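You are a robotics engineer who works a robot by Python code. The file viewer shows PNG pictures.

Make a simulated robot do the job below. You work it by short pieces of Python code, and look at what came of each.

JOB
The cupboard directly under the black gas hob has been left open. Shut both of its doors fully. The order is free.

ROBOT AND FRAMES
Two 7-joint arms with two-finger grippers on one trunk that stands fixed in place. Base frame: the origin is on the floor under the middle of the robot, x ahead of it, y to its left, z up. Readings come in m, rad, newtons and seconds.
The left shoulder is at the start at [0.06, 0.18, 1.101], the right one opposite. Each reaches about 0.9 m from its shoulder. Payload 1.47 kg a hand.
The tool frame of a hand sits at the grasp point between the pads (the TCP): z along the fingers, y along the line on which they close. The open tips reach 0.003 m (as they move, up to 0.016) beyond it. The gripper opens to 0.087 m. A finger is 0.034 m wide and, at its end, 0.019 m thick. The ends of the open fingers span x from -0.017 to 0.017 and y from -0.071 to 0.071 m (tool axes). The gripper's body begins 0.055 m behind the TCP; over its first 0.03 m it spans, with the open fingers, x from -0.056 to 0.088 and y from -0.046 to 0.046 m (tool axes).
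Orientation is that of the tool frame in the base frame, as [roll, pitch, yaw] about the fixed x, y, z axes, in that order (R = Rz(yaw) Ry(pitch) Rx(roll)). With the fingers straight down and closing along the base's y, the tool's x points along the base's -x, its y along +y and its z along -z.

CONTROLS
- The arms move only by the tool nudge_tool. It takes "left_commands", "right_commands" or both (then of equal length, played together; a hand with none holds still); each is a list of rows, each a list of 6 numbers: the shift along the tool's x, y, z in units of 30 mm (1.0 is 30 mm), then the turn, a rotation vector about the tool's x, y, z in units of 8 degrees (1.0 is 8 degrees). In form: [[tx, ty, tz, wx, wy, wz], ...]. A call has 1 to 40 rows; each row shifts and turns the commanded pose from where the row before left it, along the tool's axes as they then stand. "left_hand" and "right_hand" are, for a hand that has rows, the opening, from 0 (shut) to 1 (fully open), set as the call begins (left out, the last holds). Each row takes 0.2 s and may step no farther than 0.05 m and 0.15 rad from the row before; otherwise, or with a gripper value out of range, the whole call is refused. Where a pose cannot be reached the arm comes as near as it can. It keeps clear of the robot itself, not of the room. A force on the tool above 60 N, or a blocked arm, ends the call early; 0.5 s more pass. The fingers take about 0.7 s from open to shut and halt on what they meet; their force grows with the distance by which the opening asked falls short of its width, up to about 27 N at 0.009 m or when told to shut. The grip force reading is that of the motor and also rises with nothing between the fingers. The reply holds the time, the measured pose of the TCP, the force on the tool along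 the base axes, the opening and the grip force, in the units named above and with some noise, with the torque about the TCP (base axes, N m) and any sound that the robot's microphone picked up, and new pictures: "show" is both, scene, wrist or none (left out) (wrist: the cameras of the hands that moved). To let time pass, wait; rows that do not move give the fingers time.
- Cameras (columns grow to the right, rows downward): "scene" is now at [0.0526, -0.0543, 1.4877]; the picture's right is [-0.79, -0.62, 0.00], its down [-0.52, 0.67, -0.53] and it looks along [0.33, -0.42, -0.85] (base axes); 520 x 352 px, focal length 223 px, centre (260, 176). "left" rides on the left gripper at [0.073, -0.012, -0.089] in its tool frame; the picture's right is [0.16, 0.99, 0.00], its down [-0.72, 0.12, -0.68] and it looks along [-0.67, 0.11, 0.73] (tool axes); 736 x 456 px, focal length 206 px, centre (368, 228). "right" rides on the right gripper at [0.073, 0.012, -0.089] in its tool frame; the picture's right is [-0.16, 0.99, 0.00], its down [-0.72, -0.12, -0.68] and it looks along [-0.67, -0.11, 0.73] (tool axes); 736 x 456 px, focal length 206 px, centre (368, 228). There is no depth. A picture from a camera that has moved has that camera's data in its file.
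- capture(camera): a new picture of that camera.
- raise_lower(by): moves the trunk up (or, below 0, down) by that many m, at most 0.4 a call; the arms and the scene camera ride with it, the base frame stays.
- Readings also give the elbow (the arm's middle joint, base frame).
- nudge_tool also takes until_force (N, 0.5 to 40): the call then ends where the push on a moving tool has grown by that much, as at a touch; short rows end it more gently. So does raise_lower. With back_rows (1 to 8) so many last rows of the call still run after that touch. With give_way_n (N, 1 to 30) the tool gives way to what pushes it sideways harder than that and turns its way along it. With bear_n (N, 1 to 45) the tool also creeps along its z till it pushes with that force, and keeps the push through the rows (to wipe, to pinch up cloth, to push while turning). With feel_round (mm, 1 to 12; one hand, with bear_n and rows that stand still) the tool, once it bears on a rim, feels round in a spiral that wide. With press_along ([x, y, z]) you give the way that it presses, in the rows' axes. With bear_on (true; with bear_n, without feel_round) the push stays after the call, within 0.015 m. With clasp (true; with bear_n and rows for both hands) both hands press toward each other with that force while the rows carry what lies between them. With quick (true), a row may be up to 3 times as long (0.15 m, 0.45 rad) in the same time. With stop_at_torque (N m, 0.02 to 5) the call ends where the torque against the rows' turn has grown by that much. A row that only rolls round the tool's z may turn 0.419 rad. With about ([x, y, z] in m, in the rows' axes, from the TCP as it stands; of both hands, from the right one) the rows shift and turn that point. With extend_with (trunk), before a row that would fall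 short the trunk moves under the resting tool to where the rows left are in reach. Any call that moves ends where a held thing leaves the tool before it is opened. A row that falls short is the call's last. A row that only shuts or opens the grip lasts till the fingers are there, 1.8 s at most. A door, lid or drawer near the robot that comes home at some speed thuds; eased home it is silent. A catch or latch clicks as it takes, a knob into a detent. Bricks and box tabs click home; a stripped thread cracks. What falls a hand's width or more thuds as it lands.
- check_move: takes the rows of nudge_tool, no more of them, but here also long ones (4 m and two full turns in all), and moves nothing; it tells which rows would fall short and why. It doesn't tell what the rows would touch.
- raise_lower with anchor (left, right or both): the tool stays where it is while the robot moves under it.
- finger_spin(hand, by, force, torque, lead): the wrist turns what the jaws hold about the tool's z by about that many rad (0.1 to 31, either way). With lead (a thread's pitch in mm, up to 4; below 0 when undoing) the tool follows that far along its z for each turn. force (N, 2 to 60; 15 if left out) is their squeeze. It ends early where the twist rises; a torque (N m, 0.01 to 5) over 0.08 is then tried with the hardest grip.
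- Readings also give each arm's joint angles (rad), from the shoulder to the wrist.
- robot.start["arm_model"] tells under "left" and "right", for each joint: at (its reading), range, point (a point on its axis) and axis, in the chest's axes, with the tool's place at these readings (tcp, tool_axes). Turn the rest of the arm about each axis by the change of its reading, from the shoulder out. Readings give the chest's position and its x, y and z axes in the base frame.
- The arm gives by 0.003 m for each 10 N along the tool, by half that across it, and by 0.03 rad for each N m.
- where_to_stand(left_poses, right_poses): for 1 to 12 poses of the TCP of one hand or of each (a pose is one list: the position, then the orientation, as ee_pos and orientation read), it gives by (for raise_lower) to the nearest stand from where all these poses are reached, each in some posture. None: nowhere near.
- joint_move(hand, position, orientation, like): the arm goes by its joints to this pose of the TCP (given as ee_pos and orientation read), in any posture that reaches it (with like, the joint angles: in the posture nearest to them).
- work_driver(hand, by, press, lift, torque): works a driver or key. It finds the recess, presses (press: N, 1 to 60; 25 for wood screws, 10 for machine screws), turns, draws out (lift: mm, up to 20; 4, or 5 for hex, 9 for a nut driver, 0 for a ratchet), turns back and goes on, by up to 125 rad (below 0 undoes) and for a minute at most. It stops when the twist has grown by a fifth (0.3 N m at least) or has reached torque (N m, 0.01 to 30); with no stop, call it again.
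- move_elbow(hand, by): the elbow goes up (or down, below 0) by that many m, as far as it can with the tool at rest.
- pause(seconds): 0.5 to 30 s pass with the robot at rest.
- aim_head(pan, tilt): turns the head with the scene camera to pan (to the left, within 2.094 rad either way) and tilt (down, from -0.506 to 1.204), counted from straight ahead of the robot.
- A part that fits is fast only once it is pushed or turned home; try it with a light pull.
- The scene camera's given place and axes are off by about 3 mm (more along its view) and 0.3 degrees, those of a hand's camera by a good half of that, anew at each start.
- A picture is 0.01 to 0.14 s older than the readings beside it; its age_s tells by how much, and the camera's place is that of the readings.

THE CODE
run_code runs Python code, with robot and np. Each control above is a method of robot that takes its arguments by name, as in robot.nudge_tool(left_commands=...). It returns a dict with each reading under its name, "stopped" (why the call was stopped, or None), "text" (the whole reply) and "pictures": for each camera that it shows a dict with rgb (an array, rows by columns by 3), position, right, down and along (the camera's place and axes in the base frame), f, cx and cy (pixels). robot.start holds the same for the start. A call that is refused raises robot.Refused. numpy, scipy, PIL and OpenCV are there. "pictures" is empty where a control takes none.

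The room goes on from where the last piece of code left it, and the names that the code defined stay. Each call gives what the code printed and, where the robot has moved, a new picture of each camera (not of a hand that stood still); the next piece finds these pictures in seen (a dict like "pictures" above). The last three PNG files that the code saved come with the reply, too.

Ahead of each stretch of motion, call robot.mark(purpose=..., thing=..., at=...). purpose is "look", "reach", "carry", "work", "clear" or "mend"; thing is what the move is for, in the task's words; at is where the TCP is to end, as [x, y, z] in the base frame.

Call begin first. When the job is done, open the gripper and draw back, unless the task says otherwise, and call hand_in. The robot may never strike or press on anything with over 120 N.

Request:
begin()

```text
The code runs in /workdir/runs/start0.
clock: 0.0
left_ee_pos: [0.5518, -0.0503, 0.9231]
left_orientation: [-3.141, -0.001, 3.141]
left_force: [0.3, -0.6, -0.1]
left_torque: [0.01, 0.03, 0.02]
left_grip_width: 0.0867
left_gripper_force: 0.0
left_joint angles: [-0.55, 0.941, -0.185, 1.595, -0.241, 0.777, 0.614]
left_elbow: [0.3315, 0.0938, 1.329]
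right_ee_pos: [0.3621, -0.4589, 0.9539]
right_orientation: [-3.14, 0.0, -3.141]
right_force: [-0.1, -0.7, -0.7]
right_torque: [-0.01, 0.04, 0.03]
right_grip_width: 0.087
right_gripper_force: 0.0
right_joint angles: [0.599, 0.239, -0.094, 2.101, -0.431, 0.62, -0.358]
right_elbow: [0.1595, -0.3682, 1.3991]
trunk travel left (down, up): [-0.1, 0.13]
chest position: [0.0295, -0.0006, 1.1004]
chest axes: [[1.0, 0.0, 0.0], [0.0, 1.0, 0.0], [0.0, 0.0, 1.0]]
head pan, tilt: [-0.906, 1.011]
at 0 s; pictures: scene, right, left
```

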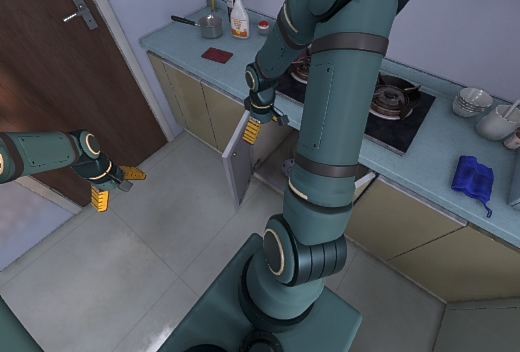

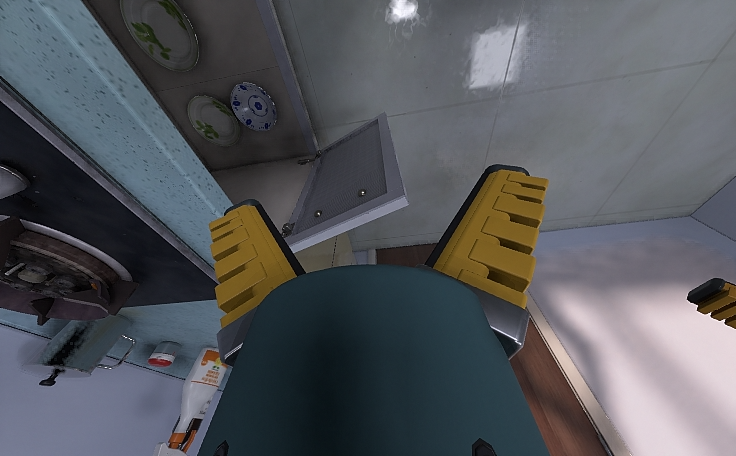

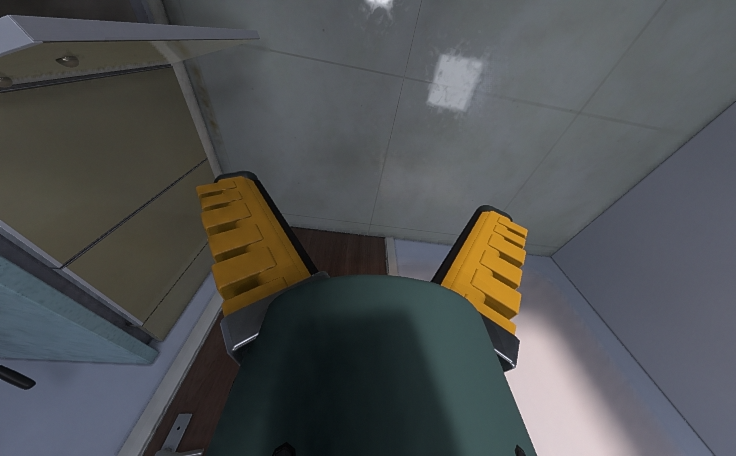

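```python
from PIL import Image
import json
print(robot.start.keys())
P=robot.start['pictures']
for k,v in P.items():
    print(k,{a:(np.round(b,4).tolist() if a!='rgb' else b.shape) for a,b in v.items()})
print(robot.start['arm_model'])
def save(p,name,s=3,box=None):
    im=Image.fromarray(p['rgb'])
    if box: im=im.crop(box)
    im=im.resize((int(im.width*s),int(im.height*s)),Image.LANCZOS); im.save(name)
save(P['scene'],'s.png',3)
save(P['right'],'r.png',2)
save(P['left'],'l.png',2)
```

```text
dict_keys(['stopped', 'text', 'clock', 'left_ee_pos', 'left_orientation', 'left_force', 'left_torque', 'left_grip_width', 'left_gripper_force', 'left_joint angles', 'left_elbow', 'right_ee_pos', 'right_orientation', 'right_force', 'right_torque', 'right_grip_width', 'right_gripper_force', 'right_joint angles', 'right_elbow', 'trunk travel left (down, up)', 'chest position', 'chest axes', 'head pan, tilt', 'pictures', 'arm_model'])
scene {'position': [0.0526, -0.0543, 1.4877], 'right': [-0.7869, -0.6171, 0.0], 'down': [-0.5226, 0.6663, -0.5319], 'along': [0.3283, -0.4185, -0.8468], 'f': 223.0, 'cx': 260.0, 'cy': 176.0, 'age_s': 0.018, 'rgb': (352, 520, 3)}
right {'position': [0.2894, -0.4463, 1.0436], 'right': [0.159, 0.9872, 0.0007], 'down': [0.7247, -0.1172, 0.679], 'along': [0.6705, -0.1074, -0.7341], 'f': 205.9, 'cx': 368.0, 'cy': 228.0, 'age_s': 0.018, 'rgb': (456, 736, 3)}
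left {'position': [0.4791, -0.0622, 1.013], 'right': [-0.1578, 0.9874, -0.002], 'down': [0.7229, 0.1169, 0.681], 'along': [0.6728, 0.106, -0.7322], 'f': 205.9, 'cx': 368.0, 'cy': 228.0, 'age_s': 0.044, 'rgb': (456, 736, 3)}
{'left': {'at': [-0.55048, 0.94038, -0.18518, 1.59593, -0.24068, 0.77667, 0.61505], 'range': [[-2.25147, 2.25147], [-1.46608, 2.05949], [-2.56563, 2.56563], [0.03491, 2.56563], [-2.86234, 2.86234], [-2.00713, 2.00713], [-3.00197, 3.00197]], 'point': [[0.03, 0.1229, -0.1556], [0.03, 0.1797, 0.0], [0.1052, 0.1584, 0.0763], [0.3028, 0.0934, 0.2282], [0.3907, 0.0423, 0.1771], [0.5215, -0.0502, 0.0141], [0.5215, -0.0502, -0.0559]], 'axis': [[0.0, 0.3429, 0.9394], [0.523, 0.8006, -0.2923], [-0.6885, 0.1947, -0.6986], [0.4216, 0.8913, -0.1671], [-0.5726, 0.4045, 0.7131], [0.577, 0.8167, 0.0], [-0.0001, 0.0, 1.0]], 'slides': [False, False, False, False, False, False, False], 'tcp': [0.5216, -0.0502, -0.1783], 'tool_axes': [[-1.0, 0.0, -0.0001], [0.0, 1.0, 0.0], [0.0001, 0.0, -1.0]]}, 'right': {'at': [0.59952, 0.23963, -0.09495, 2.10068, -0.43162, 0.61959, -0.35867], 'range': [[-2.25147, 2.25147], [-1.46608, 2.05949], [-2.56563, 2.56563], [0.03491, 2.56563], [-2.86234, 2.86234], [-2.00713, 2.00713], [-3.00197, 3.00197]], 'point': [[0.03, -0.1229, -0.1556], [0.03, -0.1797, 0.0], [0.0514, -0.2298, 0.0946], [0.1293, -0.3657, 0.2991], [0.2082, -0.412, 0.2314], [0.3325, -0.4586, 0.0453], [0.3325, -0.4586, -0.0247]], 'axis': [[0.0, 0.3429, -0.9394], [0.5642, 0.7756, 0.2831], [0.196, -0.4589, 0.8666], [0.6376, 0.731, 0.2429], [0.5438, -0.2038, -0.8141], [0.3509, 0.9364, 0.0], [0.0, 0.0, -1.0]], 'slides': [False, False, False, False, False, False, False], 'tcp': [0.3325, -0.4586, -0.1471], 'tool_axes': [[-1.0, 0.0, 0.0], [0.0, 1.0, 0.0], [0.0, 0.0, -1.0]]}}
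at 0 s; pictures: s.png, r.png, l.png
```

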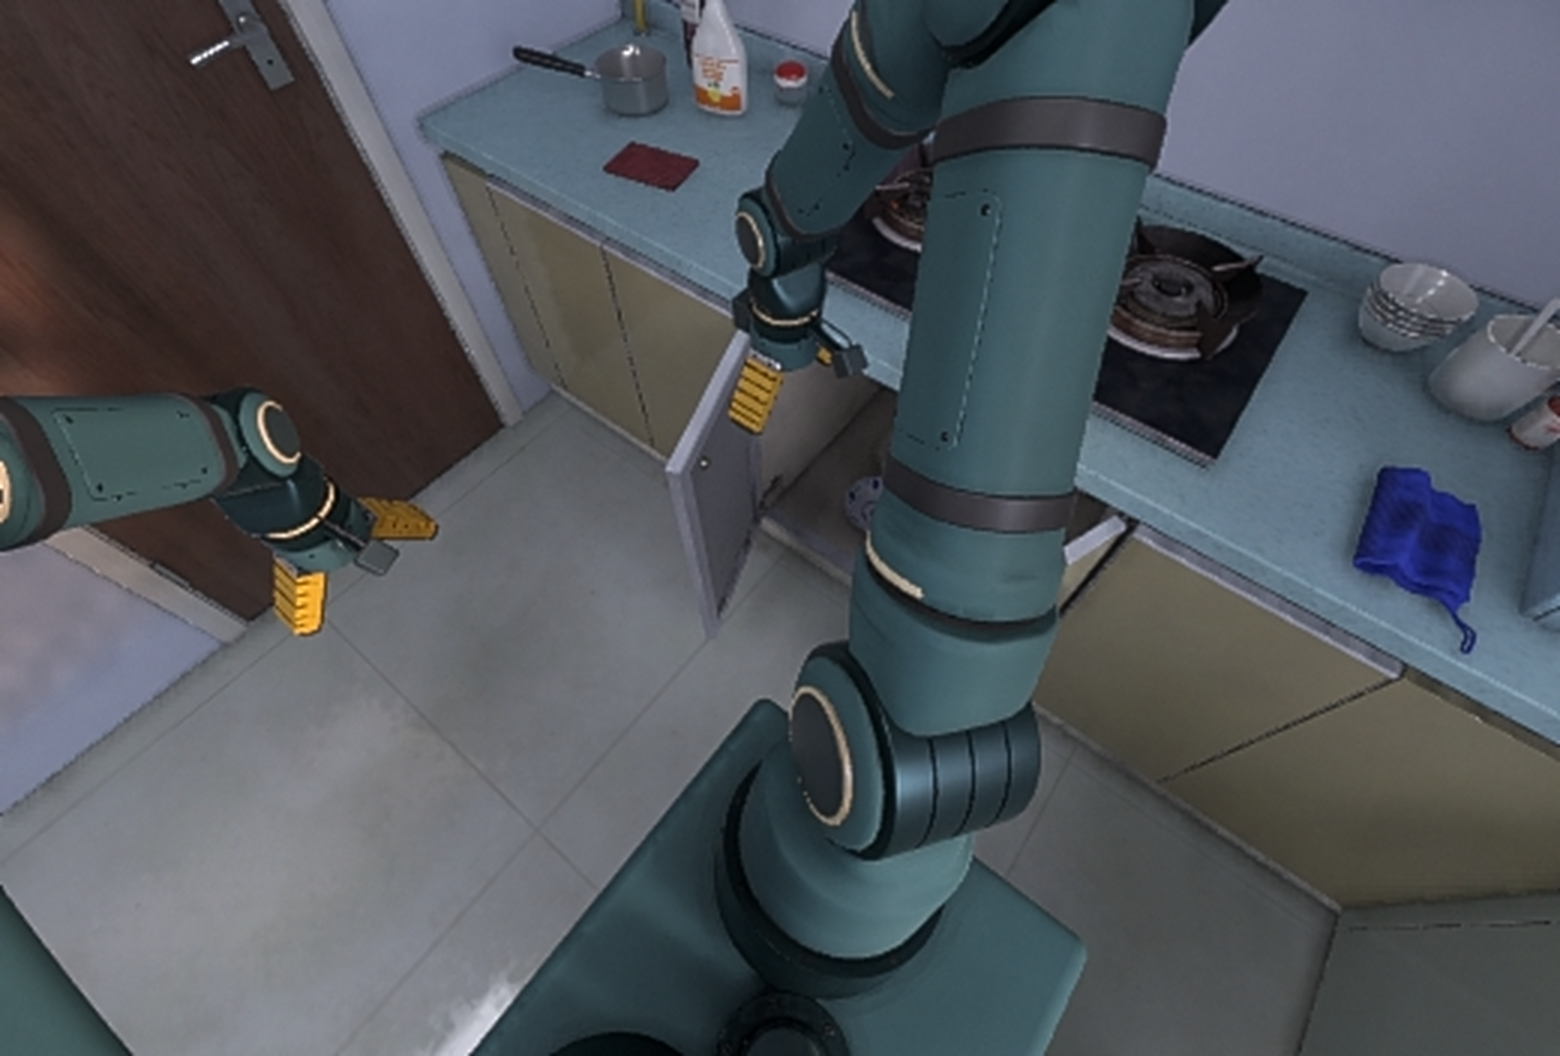

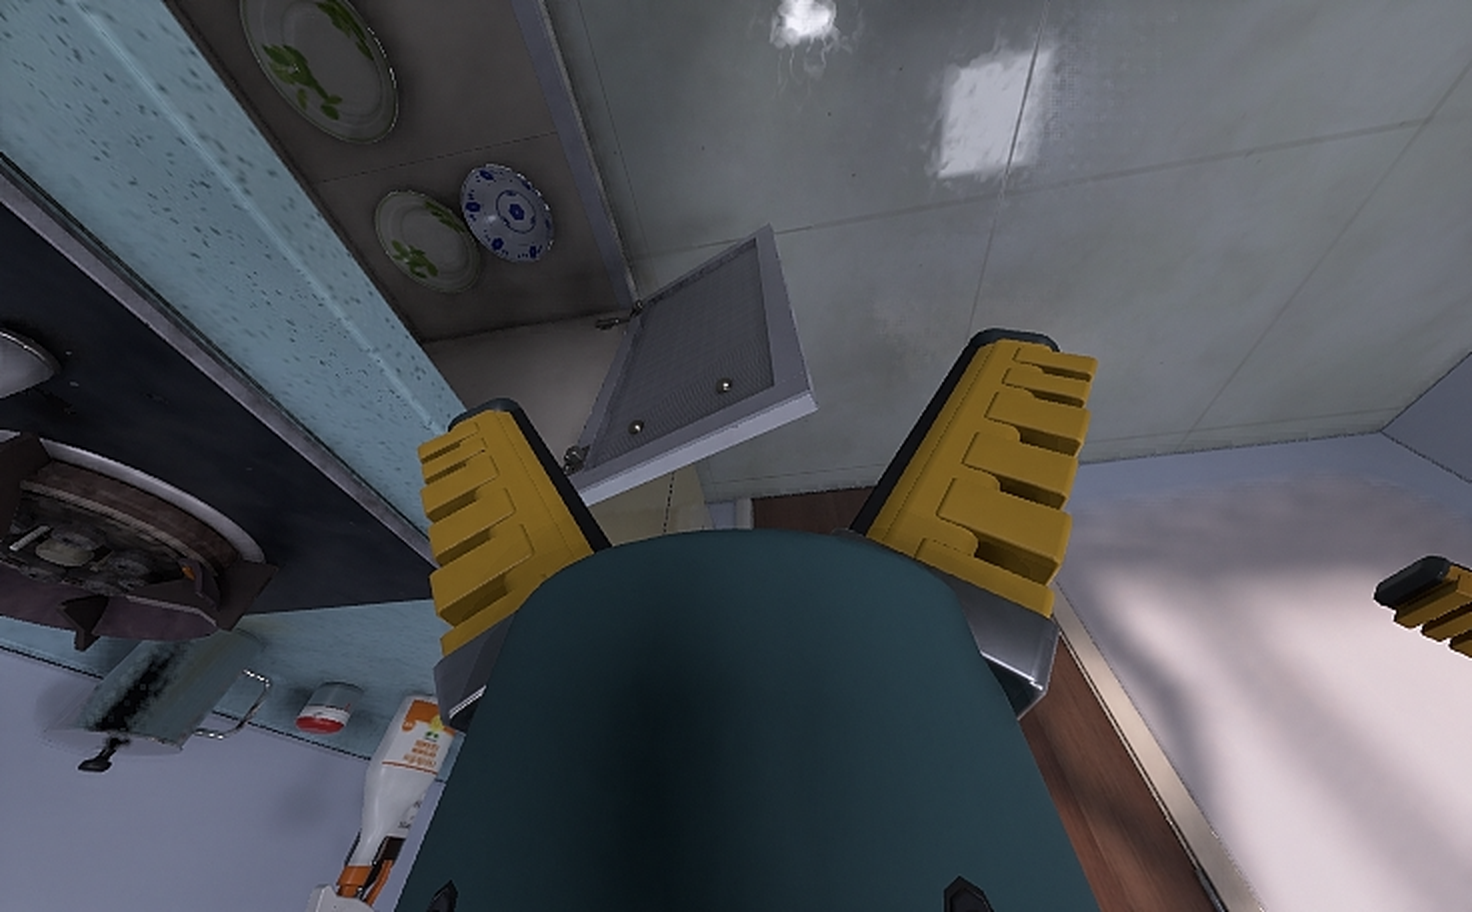

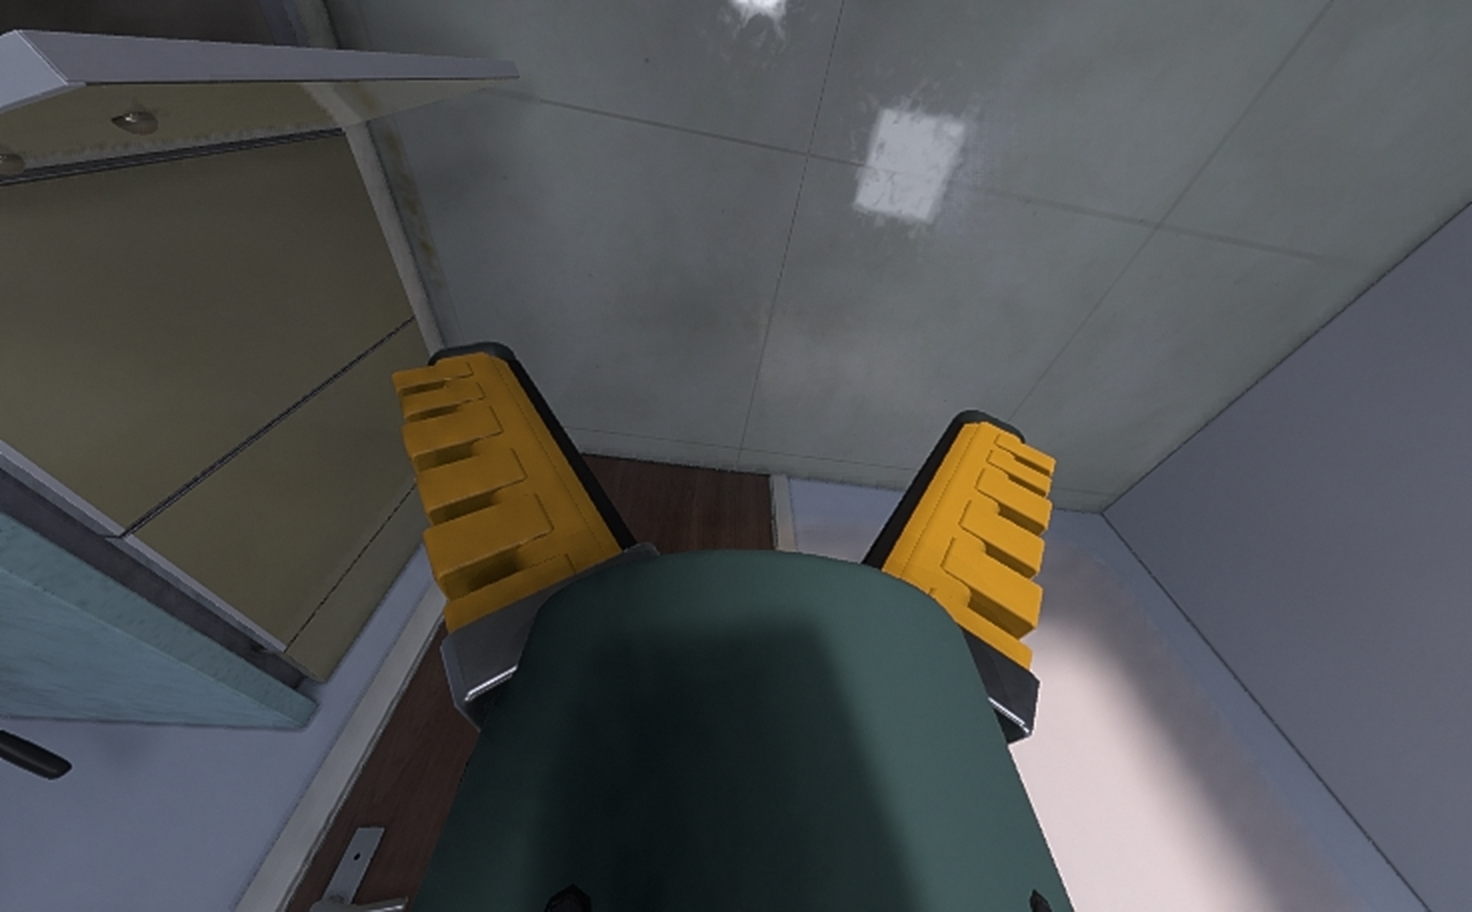

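```python
def ray(p,u,v):
    d=np.array(p['along'])+np.array(p['right'])*(u-p['cx'])/p['f']+np.array(p['down'])*(v-p['cy'])/p['f']
    return np.array(p['position']),d/np.linalg.norm(d)
def tri(*obs):
    A=np.zeros((3,3));b=np.zeros(3);rs=[]
    for p,u,v in obs:
        o,d=ray(p,u,v);M=np.eye(3)-np.outer(d,d);A+=M;b+=M@o;rs.append((o,M))
    x=np.linalg.solve(A,b)
    return x.round(4),[round(float(np.linalg.norm(M@(x-o))),4) for o,M in rs]
def onz(p,u,v,z):
    o,d=ray(p,u,v);return (o+d*(z-o[2])/d[2]).round(4)
def ony(p,u,v,y):
    o,d=ray(p,u,v);return (o+d*(y-o[1])/d[1]).round(4)
def proj(p,x):
    r=np.array(x)-np.array(p['position']);z=r@np.array(p['along'])
    return (p['cx']+p['f']*(r@np.array(p['right']))/z,p['cy']+p['f']*(r@np.array(p['down']))/z)
S,Rr,L=P['scene'],P['right'],P['left']
print('top outer',tri((S,667/3,468/3),(Rr,817/2,409/2),(L,70/2,82/2)))
print('top inner',tri((S,680/3,473/3),(Rr,811/2,390/2),(L,18/2,31/2)))
print('bot outer',tri((S,708/3,636/3),(Rr,773/2,229/2),(L,518/2,78/2)))
print('bot inner',tri((S,716/3,636/3),(Rr,769/2,225/2),(L,513/2,62/2)))
print('knob', tri((S,704/3,462/3),(Rr,726/2,385/2)))
save(S,'s1.png',8,(200,90,330,230))
save(S,'s2.png',8,(320,130,480,280))
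save(Rr,'r1.png',6,(250,90,430,280))
```

```text
top outer (array([ 0.537 , -0.4086,  0.7224]), [0.0037, 0.0029, 0.0015])
top inner (array([ 0.517 , -0.4141,  0.7222]), [0.0032, 0.0051, 0.0031])
bot outer (array([ 0.5356, -0.4108,  0.1124]), [0.0041, 0.007, 0.0051])
bot inner (array([ 0.5211, -0.4176,  0.1163]), [0.0069, 0.0029, 0.0047])
knob (array([ 0.5566, -0.5009,  0.629 ]), [0.0028, 0.0028])
at 0 s; pictures: s1.png, s2.png, r1.png
```

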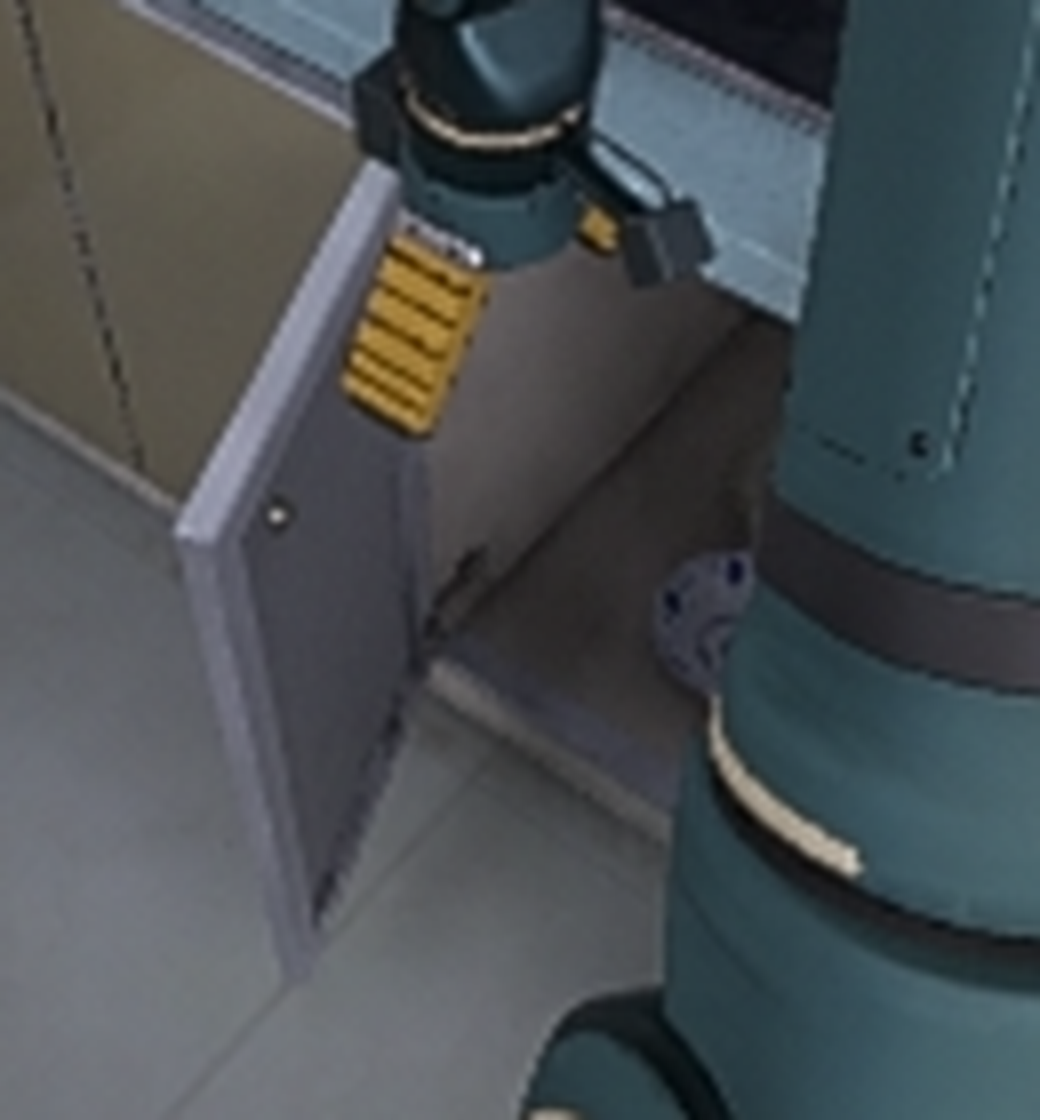

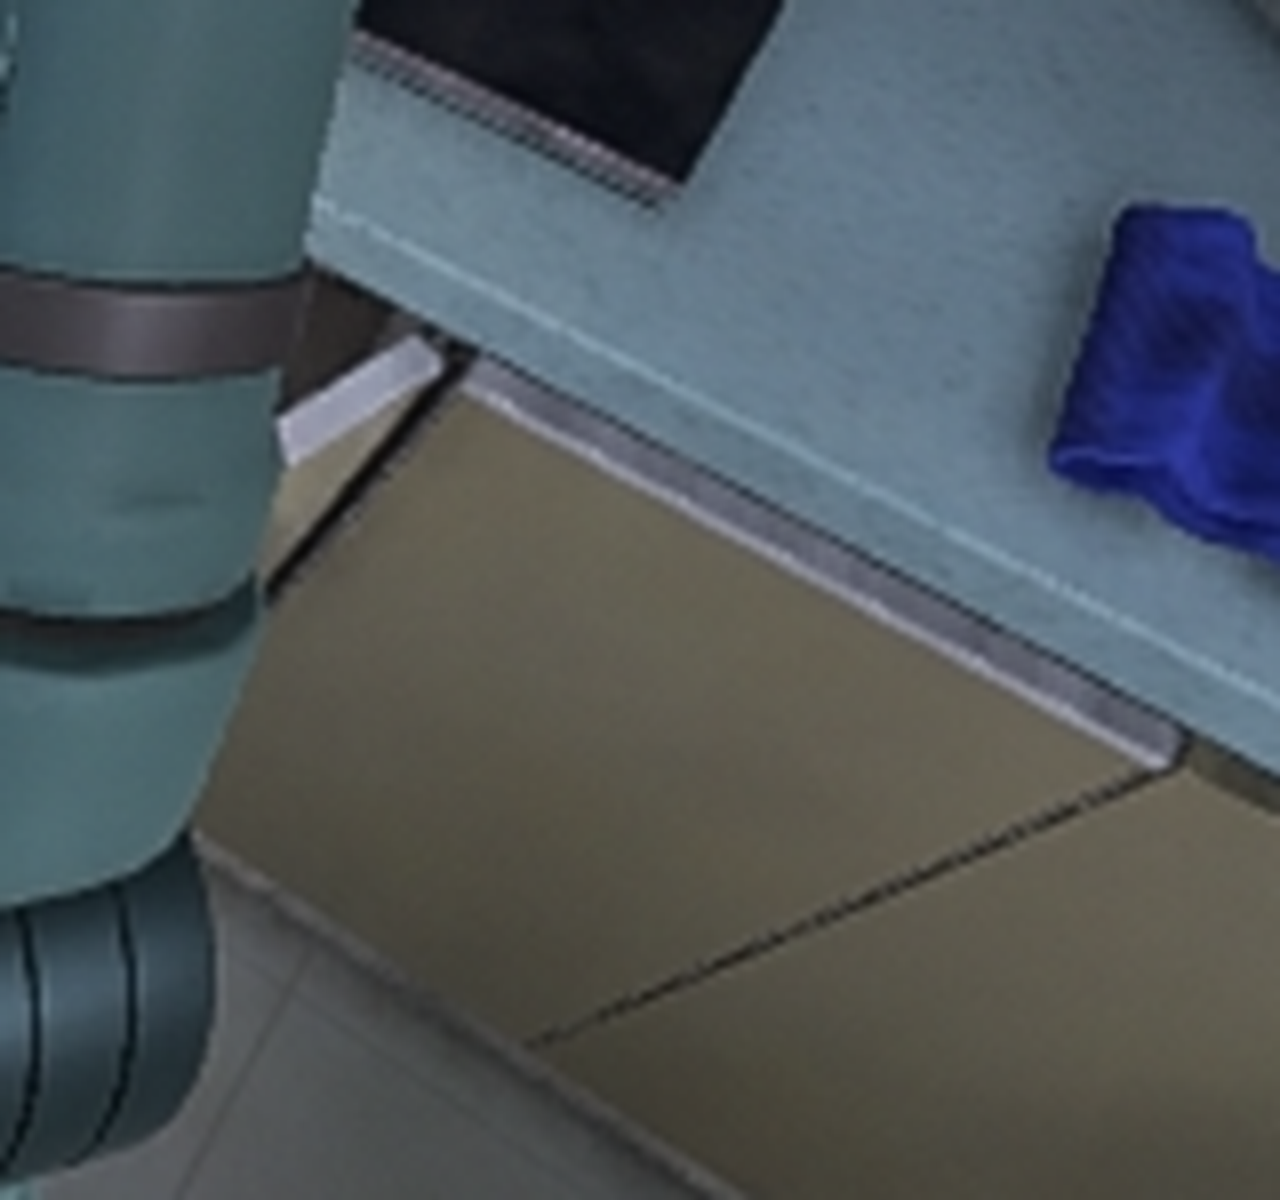

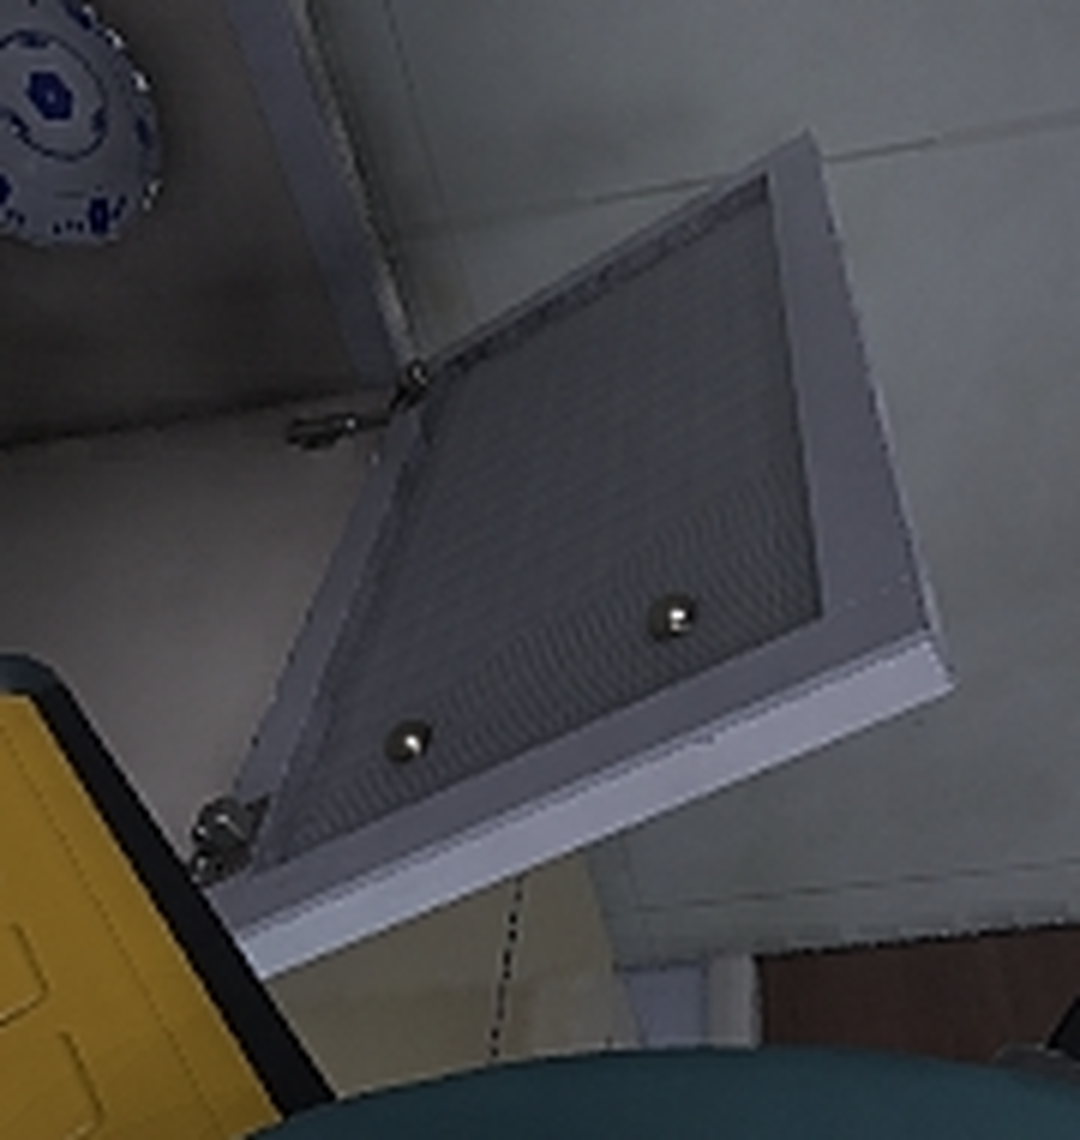

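```python
zt=0.722
def s1(x,y):return 200+x/8,90+y/8
def s2(x,y):return 320+x/8,130+y/8
def r1(x,y):return 250+x/6,90+y/6
print('A outer free',onz(S,*s1(175,535),zt),onz(Rr,*r1(955,685),zt))
print('A inner free',onz(S,*s1(215,545),zt),onz(Rr,*r1(930,632),zt))
print('A outer near hinge',onz(S,*s1(368,160),zt),onz(Rr,*r1(265,980),zt))
print('A inner near hinge',onz(S,*s1(402,180),zt),onz(Rr,*r1(235,935),zt))
print('B hinge outer',onz(S,*s2(443,367),zt),'inner',onz(S,*s2(415,335),zt))
print('B outer',onz(S,*s2(292,466),zt),'inner',onz(S,*s2(275,420),zt))
print('neighbour top front',onz(S,*s2(462,388),zt),onz(S,*s2(1160,770),zt))
print('neighbour top front far',onz(S,*s1(350,140),zt),onz(S,*s1(120,10),zt),onz(S,605/3,247/3,zt),onz(S,487/3,183/3,zt))
print('L neighbour',onz(L,123/2,537/2,zt),onz(L,287/2,651/2,zt),onz(L,0,470/2,zt))
print('tri gap top',tri((S,605/3,247/3),(L,123/2,537/2)), tri((S,487/3,183/3),(L,287/2,651/2)))
print('tri gap bottom',tri((S,653/3,443/3),(L,414/2,318/2)))
print('counter corner',tri((S,420/3,122/3),(L,303/2,728/2)))
for z in (0.76,0.78,0.8,0.82):
    print(z,onz(S,*s2(320,207),z),onz(S,*s2(1275,700),z),onz(S,420/3,122/3,z),onz(Rr,95/2,0,z),onz(Rr,440/2,425/2,z))
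print('floor',onz(S,*s2(195,845),0),onz(S,*s2(720,1195),0))
print('bottom', onz(S,*s2(195,830),.112),onz(S,*s2(525,1045),.112))
```

```text
A outer free [ 0.5378 -0.408   0.722 ] [ 0.5342 -0.4053  0.722 ]
A inner free [ 0.5164 -0.4164  0.722 ] [ 0.5126 -0.4125  0.722 ]
A outer near hinge [ 0.6439 -0.6951  0.722 ] [ 0.6366 -0.6814  0.722 ]
A inner near hinge [ 0.6159 -0.6944  0.722 ] [ 0.6095 -0.6822  0.722 ]
B hinge outer [-0.0184 -0.722   0.722 ] inner [ 6.000e-04 -7.317e-01  7.220e-01]
B outer [ 0.0168 -0.6215  0.722 ] inner [ 0.0349 -0.6406  0.722 ]
neighbour top front [-0.031  -0.7159  0.722 ] [-0.3536 -0.7162  0.722 ]
neighbour top front far [ 0.6645 -0.7021  0.722 ] [ 0.8671 -0.7042  0.722 ] [ 0.9783 -0.7138  0.722 ] [ 1.3131 -0.7121  0.722 ]
L neighbour [ 0.9923 -0.7177  0.722 ] [ 1.3268 -0.7157  0.722 ] [ 0.8831 -0.7448  0.722 ]
tri gap top (array([ 0.9871, -0.7164,  0.7203]), [0.0045, 0.0045]) (array([ 1.3157, -0.7106,  0.7234]), [0.0032, 0.0032])
tri gap bottom (array([ 1.0096, -0.7342,  0.1066]), [0.0065, 0.0065])
counter corner (array([ 1.4461, -0.6924,  0.806 ]), [0.0019, 0.0019])
0.76 [ 0.0732 -0.7424  0.76  ] [-0.3652 -0.748   0.76  ] [ 1.537  -0.7359  0.76  ] [ 0.217  -0.7351  0.76  ] [ 0.4705 -0.738   0.76  ]
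0.78 [ 0.0726 -0.7235  0.78  ] [-0.3538 -0.7289  0.78  ] [ 1.4962 -0.7171  0.78  ] [ 0.2221 -0.7147  0.78  ] [ 0.4577 -0.7174  0.78  ]
0.8 [ 0.0721 -0.7046  0.8   ] [-0.3423 -0.7099  0.8   ] [ 1.4554 -0.6984  0.8   ] [ 0.2272 -0.6944  0.8   ] [ 0.4449 -0.6969  0.8   ]
0.82 [ 0.0715 -0.6857  0.82  ] [-0.3308 -0.6908  0.82  ] [ 1.4146 -0.6797  0.82  ] [ 0.2323 -0.674   0.82  ] [ 0.4322 -0.6763  0.82  ]
floor [-0.1116 -0.7671  0.    ] [-0.5505 -0.7683  0.    ]
bottom [-0.0938 -0.7242  0.112 ] [-0.3584 -0.7277  0.112 ]
at 0 s; pictures: none, as the robot has not moved
```

```python
from scipy.spatial.transform import Rotation as Rot, Slerp
def Rof(rpy): return Rot.from_euler('xyz',rpy).as_matrix()
def rpy(R): return Rot.from_matrix(R).as_euler('xyz').tolist()
def toolR(head,tilt):
    h=np.radians(head);a=np.radians(tilt)
    e=np.array([np.cos(h),np.sin(h),0]);up=np.array([0,0,1.])
    z=e*np.sin(a)-up*np.cos(a); x=-e*np.cos(a)-up*np.sin(a)
    return np.column_stack([x,np.cross(z,x),z])
def rows_from(p,R,poses):
    out=[]
    for q,Q in poses:
        t=R.T@(np.array(q)-p)/0.03; w=Rot.from_matrix(R.T@Q).as_rotvec()/np.radians(8)
        out.append([float(v) for v in np.r_[t,w]]); p=np.array(q);R=Q
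    return out
def stats(rows):
    a=np.array(rows);return len(rows),(np.linalg.norm(a[:,:3],axis=1).max()*.03).round(4),(np.linalg.norm(a[:,3:],axis=1).max()*np.radians(8)).round(3)
def ease(n,k=0.25):
    t=(np.arange(n)+.5)/n; v=np.minimum(1,np.minimum(t/k,(1-t)/k)); v=0.15+0.85*np.sin(v*np.pi/2); s=np.cumsum(v);return s/s[-1]
def bez(Ps,s):
    Ps=np.array(Ps,float);T=np.linspace(0,1,400)
    def f(t):
        Q=Ps.copy()
        while len(Q)>1:Q=Q[:-1]*(1-t)+Q[1:]*t
        return Q[0]
    C=np.array([f(t) for t in T]);d=np.r_[0,np.cumsum(np.linalg.norm(np.diff(C,axis=0),axis=1))];d/=d[-1]
    return np.array([[np.interp(x,d,C[:,i]) for i in range(3)] for x in s])
def slerp(R0,R1,s): return Slerp([0,1],Rot.from_matrix([R0,R1]))(np.clip(s,0,1)).as_matrix()
HA=np.array([0.652,-0.717]);HB=np.array([-0.022,-0.717])
def door_pose(which,th,r=0.275,z=0.668,gap=0.0,th0=70):
    sg=-1 if which=='A' else 1;H=HA if which=='A' else HB
    t=np.radians(th);u=np.array([sg*np.cos(t),np.sin(t),0]);n=np.array([-sg*np.sin(t),np.cos(t),0])
    k=np.clip(th/th0,0,1.2)
    R=toolR(-90+sg*32*k,62-27*k)
    d=-n;h=0.016*(R[:,2]@d)+0.017*abs(R[:,0]@d)+0.019*abs(R[:,1]@d)
    return np.r_[H,z]+r*u+(h+gap)*n,R
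st=robot.start
p0=np.array(st['right_ee_pos']);R0=Rof(st['right_orientation'])
pa,Ra=door_pose('A',70,gap=0.035)
print(pa,rpy(Ra))
s=ease(18)
path=bez([p0,[0.53,-0.45,0.95],[0.635,-0.43,0.88],pa],s)
reachA=list(zip(path,slerp(R0,Ra,s)))
pushA=[door_pose('A',t) for t in np.linspace(70,0,15)]
rows=rows_from(p0,R0,reachA);print(stats(rows))
print(path.round(3))
print(robot.check_move(right_commands=rows_from(p0,R0,reachA+pushA))['text'])
pb,Rb=door_pose('B',70,gap=0.035)
mid=[(np.array([0.33,-0.5,0.74]),toolR(-85,50)),(np.array([0.15,-0.42,0.82]),toolR(-70,40)),(np.array([0.02,-0.43,0.78]),Rb),(pb,Rb)]
pushB=[door_pose('B',t) for t in np.linspace(70,0,8)]
print(robot.check_move(right_commands=rows_from(p0,R0,reachA[::2]+pushA[::2]+mid+pushB))['text'])
```

```text
[ 0.61893317 -0.43638645  0.668     ] [3.141592653589793, 0.6108652381980155, 1.0122909661567112]
(18, np.float64(0.0295), np.float64(0.143))
[[ 0.371 -0.458  0.954]
 [ 0.388 -0.457  0.953]
 [ 0.411 -0.456  0.951]
 [ 0.439 -0.454  0.946]
 [ 0.468 -0.451  0.94 ]
 [ 0.495 -0.449  0.93 ]
 [ 0.522 -0.446  0.917]
 [ 0.546 -0.443  0.901]
 [ 0.567 -0.441  0.881]
 [ 0.585 -0.439  0.857]
 [ 0.599 -0.437  0.831]
 [ 0.609 -0.436  0.803]
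 [ 0.615 -0.435  0.775]
 [ 0.619 -0.435  0.745]
 [ 0.62  -0.435  0.717]
 [ 0.62  -0.436  0.694]
 [ 0.62  -0.436  0.677]
 [ 0.619 -0.436  0.668]]
every row is in reach
right hand would fall short: row 19, 20, 21, 22 (row 19: joint 4 at its end (1 is at the shoulder); short by 0.099 m and 0.14 rad; another posture of the arm reaches the last pose; with extend_with the robot looks for a place from which the rows are in reach)
at 0 s; pictures: scene
```

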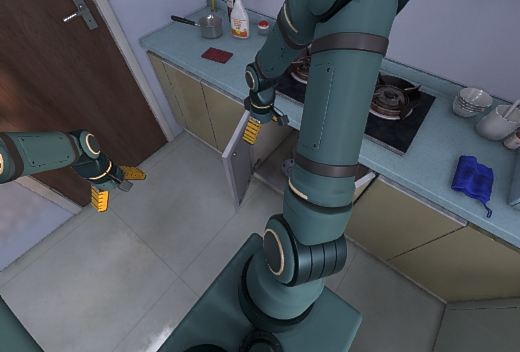

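```python
robot.mark(purpose="reach",thing="far door of the cupboard under the hob",at=pa.tolist())
res=robot.nudge_tool(right_commands=rows,right_hand=0.0)
print(res['text'])
```

```text
clock: 4.0
left_ee_pos: [0.5519, -0.0502, 0.9231]
left_orientation: [-3.141, -0.001, 3.141]
left_force: [-0.5, 0.3, 0.1]
left_torque: [0.03, -0.03, 0.01]
left_grip_width: 0.0867
left_gripper_force: 0.0
left_joint angles: [-0.55, 0.941, -0.185, 1.597, -0.241, 0.777, 0.614]
left_elbow: [0.3348, 0.0943, 1.3259]
right_ee_pos: [0.6192, -0.4353, 0.6677]
right_orientation: [-3.139, 0.611, 1.008]
right_force: [1.0, -0.6, -0.1]
right_torque: [0.01, 0.0, -0.04]
right_grip_width: 0.0002
right_gripper_force: 18.3
right_joint angles: [0.218, 1.686, -0.707, 0.503, -0.218, 1.15, 2.103]
right_elbow: [0.406, -0.2518, 1.0008]
right joints allow a turn about the tool's z of: [0.873, -5.236]
trunk travel left (down, up): [-0.1, 0.13]
chest position: [0.0296, -0.0006, 1.1004]
chest axes: [[1.0, 0.0, -0.0001], [0.0, 1.0, 0.0], [0.0001, 0.0, 1.0]]
head pan, tilt: [-0.906, 1.011]
at 4 s; pictures: scene, right
```

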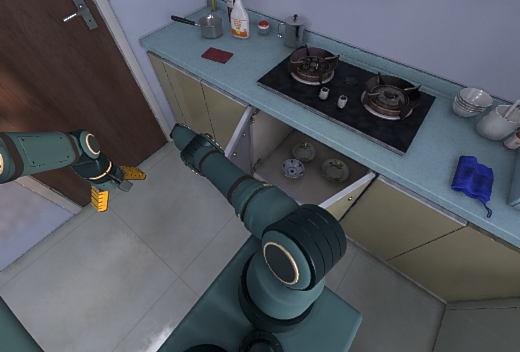

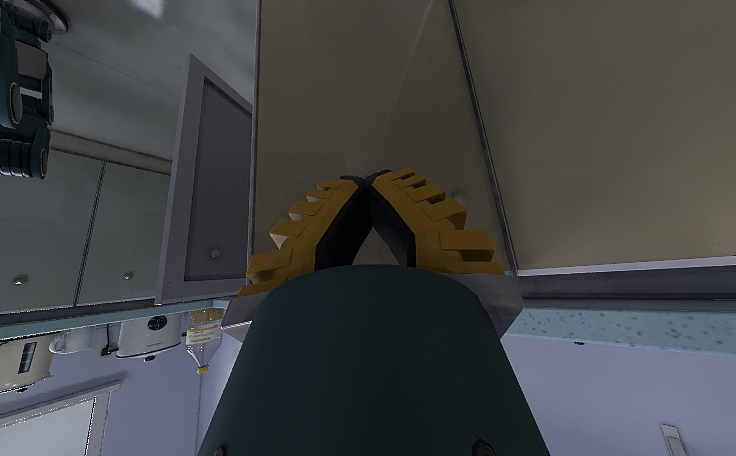

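```python
import cv2
S2,R2=seen['scene'],seen['right']
print({a:(np.round(b,4).tolist() if a!='rgb' else b.shape) for a,b in R2.items()})
def overlay(p,name,segs,s=2,box=None,flip=False):
    im=cv2.resize(np.ascontiguousarray(p['rgb']),None,fx=s,fy=s,interpolation=cv2.INTER_CUBIC)
    im=np.clip((im/255.)**0.7*255,0,255).astype(np.uint8)
    for a,b in segs:
        for t in np.linspace(0,1,25):
            x=np.array(a)*(1-t)+np.array(b)*t
            if (x-np.array(p['position']))@np.array(p['along'])<0.02: continue
            u,v=proj(p,x)
            if abs(u)<3000 and abs(v)<3000: cv2.circle(im,(int(round(u*s)),int(round(v*s))),1,(255,0,0),-1)
    if box: im=im[box[1]*s:box[3]*s,box[0]*s:box[2]*s]
    if flip: im=im[::-1,::-1]
    Image.fromarray(im).save(name)
def doorsegs(which,th,w=0.334):
    sg=-1 if which=='A' else 1;H=HA if which=='A' else HB
    t=np.radians(th);F=H+w*np.array([sg*np.cos(t),np.sin(t)])
    c=[np.r_[H,.722],np.r_[F,.722],np.r_[F,.112],np.r_[H,.112]]
    return [(c[i],c[(i+1)%4]) for i in range(4)]
segs=doorsegs('A',70)+doorsegs('B',70)
overlay(R2,'r.png',segs,2)
overlay(S2,'s.png',segs,6,(190,80,420,280))
save(R2,'r1.png',4,(130,30,330,340))
```

```text
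{'position': [0.6878, -0.3473, 0.6988], 'right': [0.7661, -0.6366, 0.0881], 'down': [-0.204, -0.1109, 0.9726], 'along': [-0.6094, -0.7631, -0.215], 'f': 205.9, 'cx': 368.0, 'cy': 228.0, 'age_s': 0.015, 'rgb': (456, 736, 3)}
at 4 s; pictures: r.png, s.png, r1.png
```

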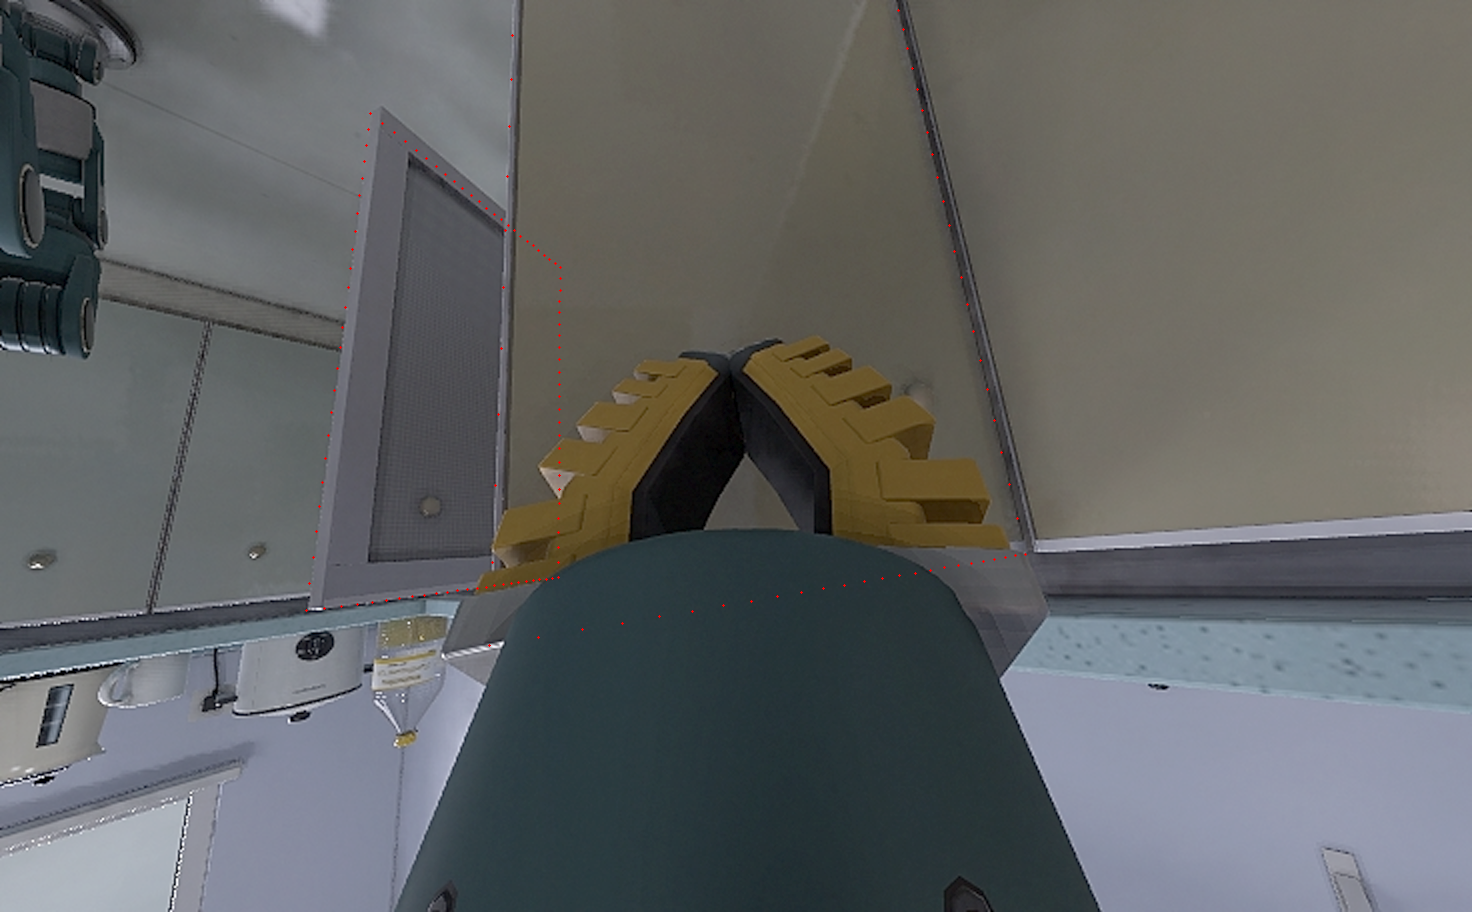

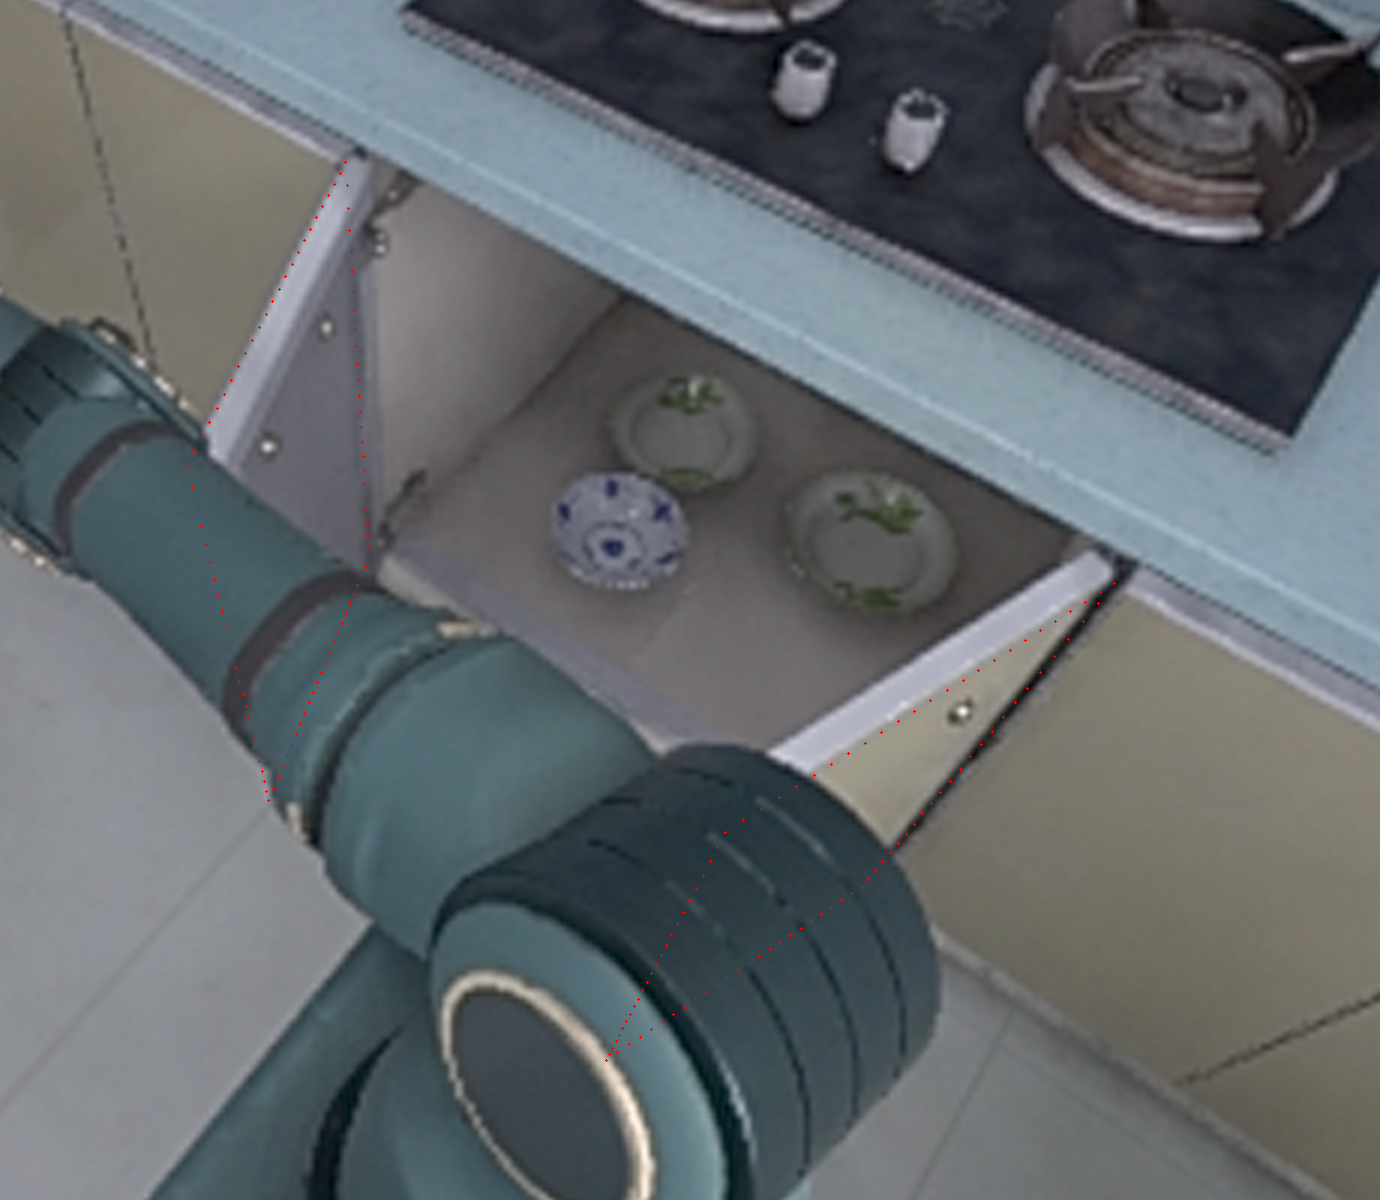

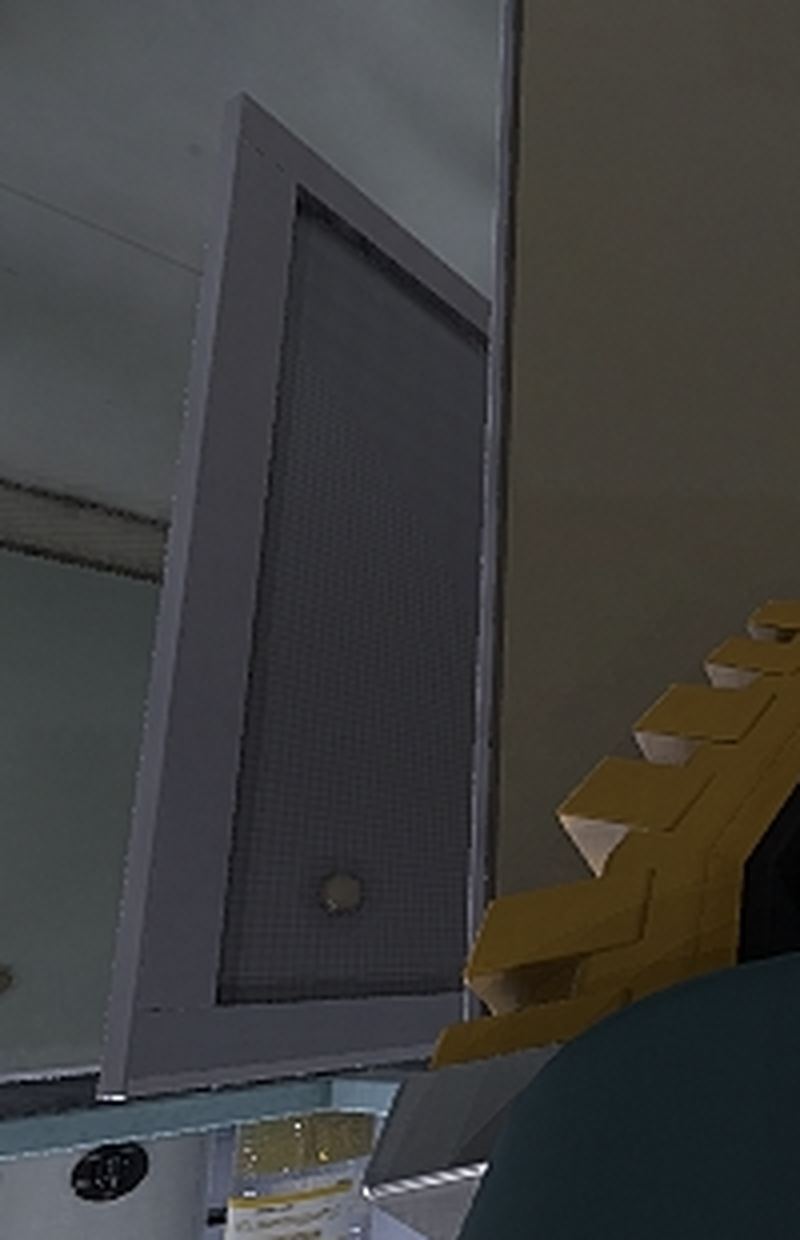

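```python
def cur(res): return np.array(res['right_ee_pos']),Rof(res['right_orientation'])
def arc(which,p,R,th_s,gap,th_e,n,**kw):
    r=kw.get('r',0.275);g=np.degrees(gap/r);out=[]
    for x in ease(n,0.25):
        t=th_s+g+(th_e-th_s-g)*x
        out.append(door_pose(which,min(t,th_s),gap=r*np.radians(max(0,t-th_s)),**kw))
    return out
p,R=cur(res)
poses=arc('A',p,R,70,0.035,6,22)
rows=rows_from(p,R,poses);print(stats(rows),poses[-1][0])
print(robot.check_move(right_commands=rows)['text'])
robot.mark(purpose="work",thing="far door of the cupboard under the hob",at=door_pose('A',0)[0].tolist())
res=robot.nudge_tool(right_commands=rows)
print(res['text'])
```

```text
(22, np.float64(0.0191), np.float64(0.04)) [ 0.38095624 -0.66494676  0.668     ]
every row is in reach
clock: 8.9
left_ee_pos: [0.5519, -0.0502, 0.9231]
left_orientation: [-3.141, -0.001, 3.141]
left_force: [0.0, 0.5, 0.4]
left_torque: [-0.03, 0.01, -0.01]
left_grip_width: 0.0867
left_gripper_force: 0.1
left_joint angles: [-0.55, 0.942, -0.185, 1.597, -0.241, 0.775, 0.614]
left_elbow: [0.3325, 0.092, 1.3305]
right_ee_pos: [0.3825, -0.6663, 0.6683]
right_orientation: [3.141, 1.036, 1.525]
right_force: [0.1, -0.9, -0.5]
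right_torque: [0.02, 0.01, -0.01]
right_grip_width: 0.0002
right_gripper_force: 18.0
right_joint angles: [0.143, 1.97, -1.464, 1.47, -0.361, -0.072, 2.332]
right_elbow: [0.3846, -0.2094, 0.9348]
right joints allow a turn about the tool's z of: [4.538, -6.109]
trunk travel left (down, up): [-0.1, 0.13]
chest position: [0.0307, 0.0009, 1.1022]
chest axes: [[1.0, 0.0, 0.0], [0.0, 1.0, 0.0], [0.0, 0.0, 1.0]]
head pan, tilt: [-0.906, 1.011]
heard: click
at 9 s; pictures: scene, right
```

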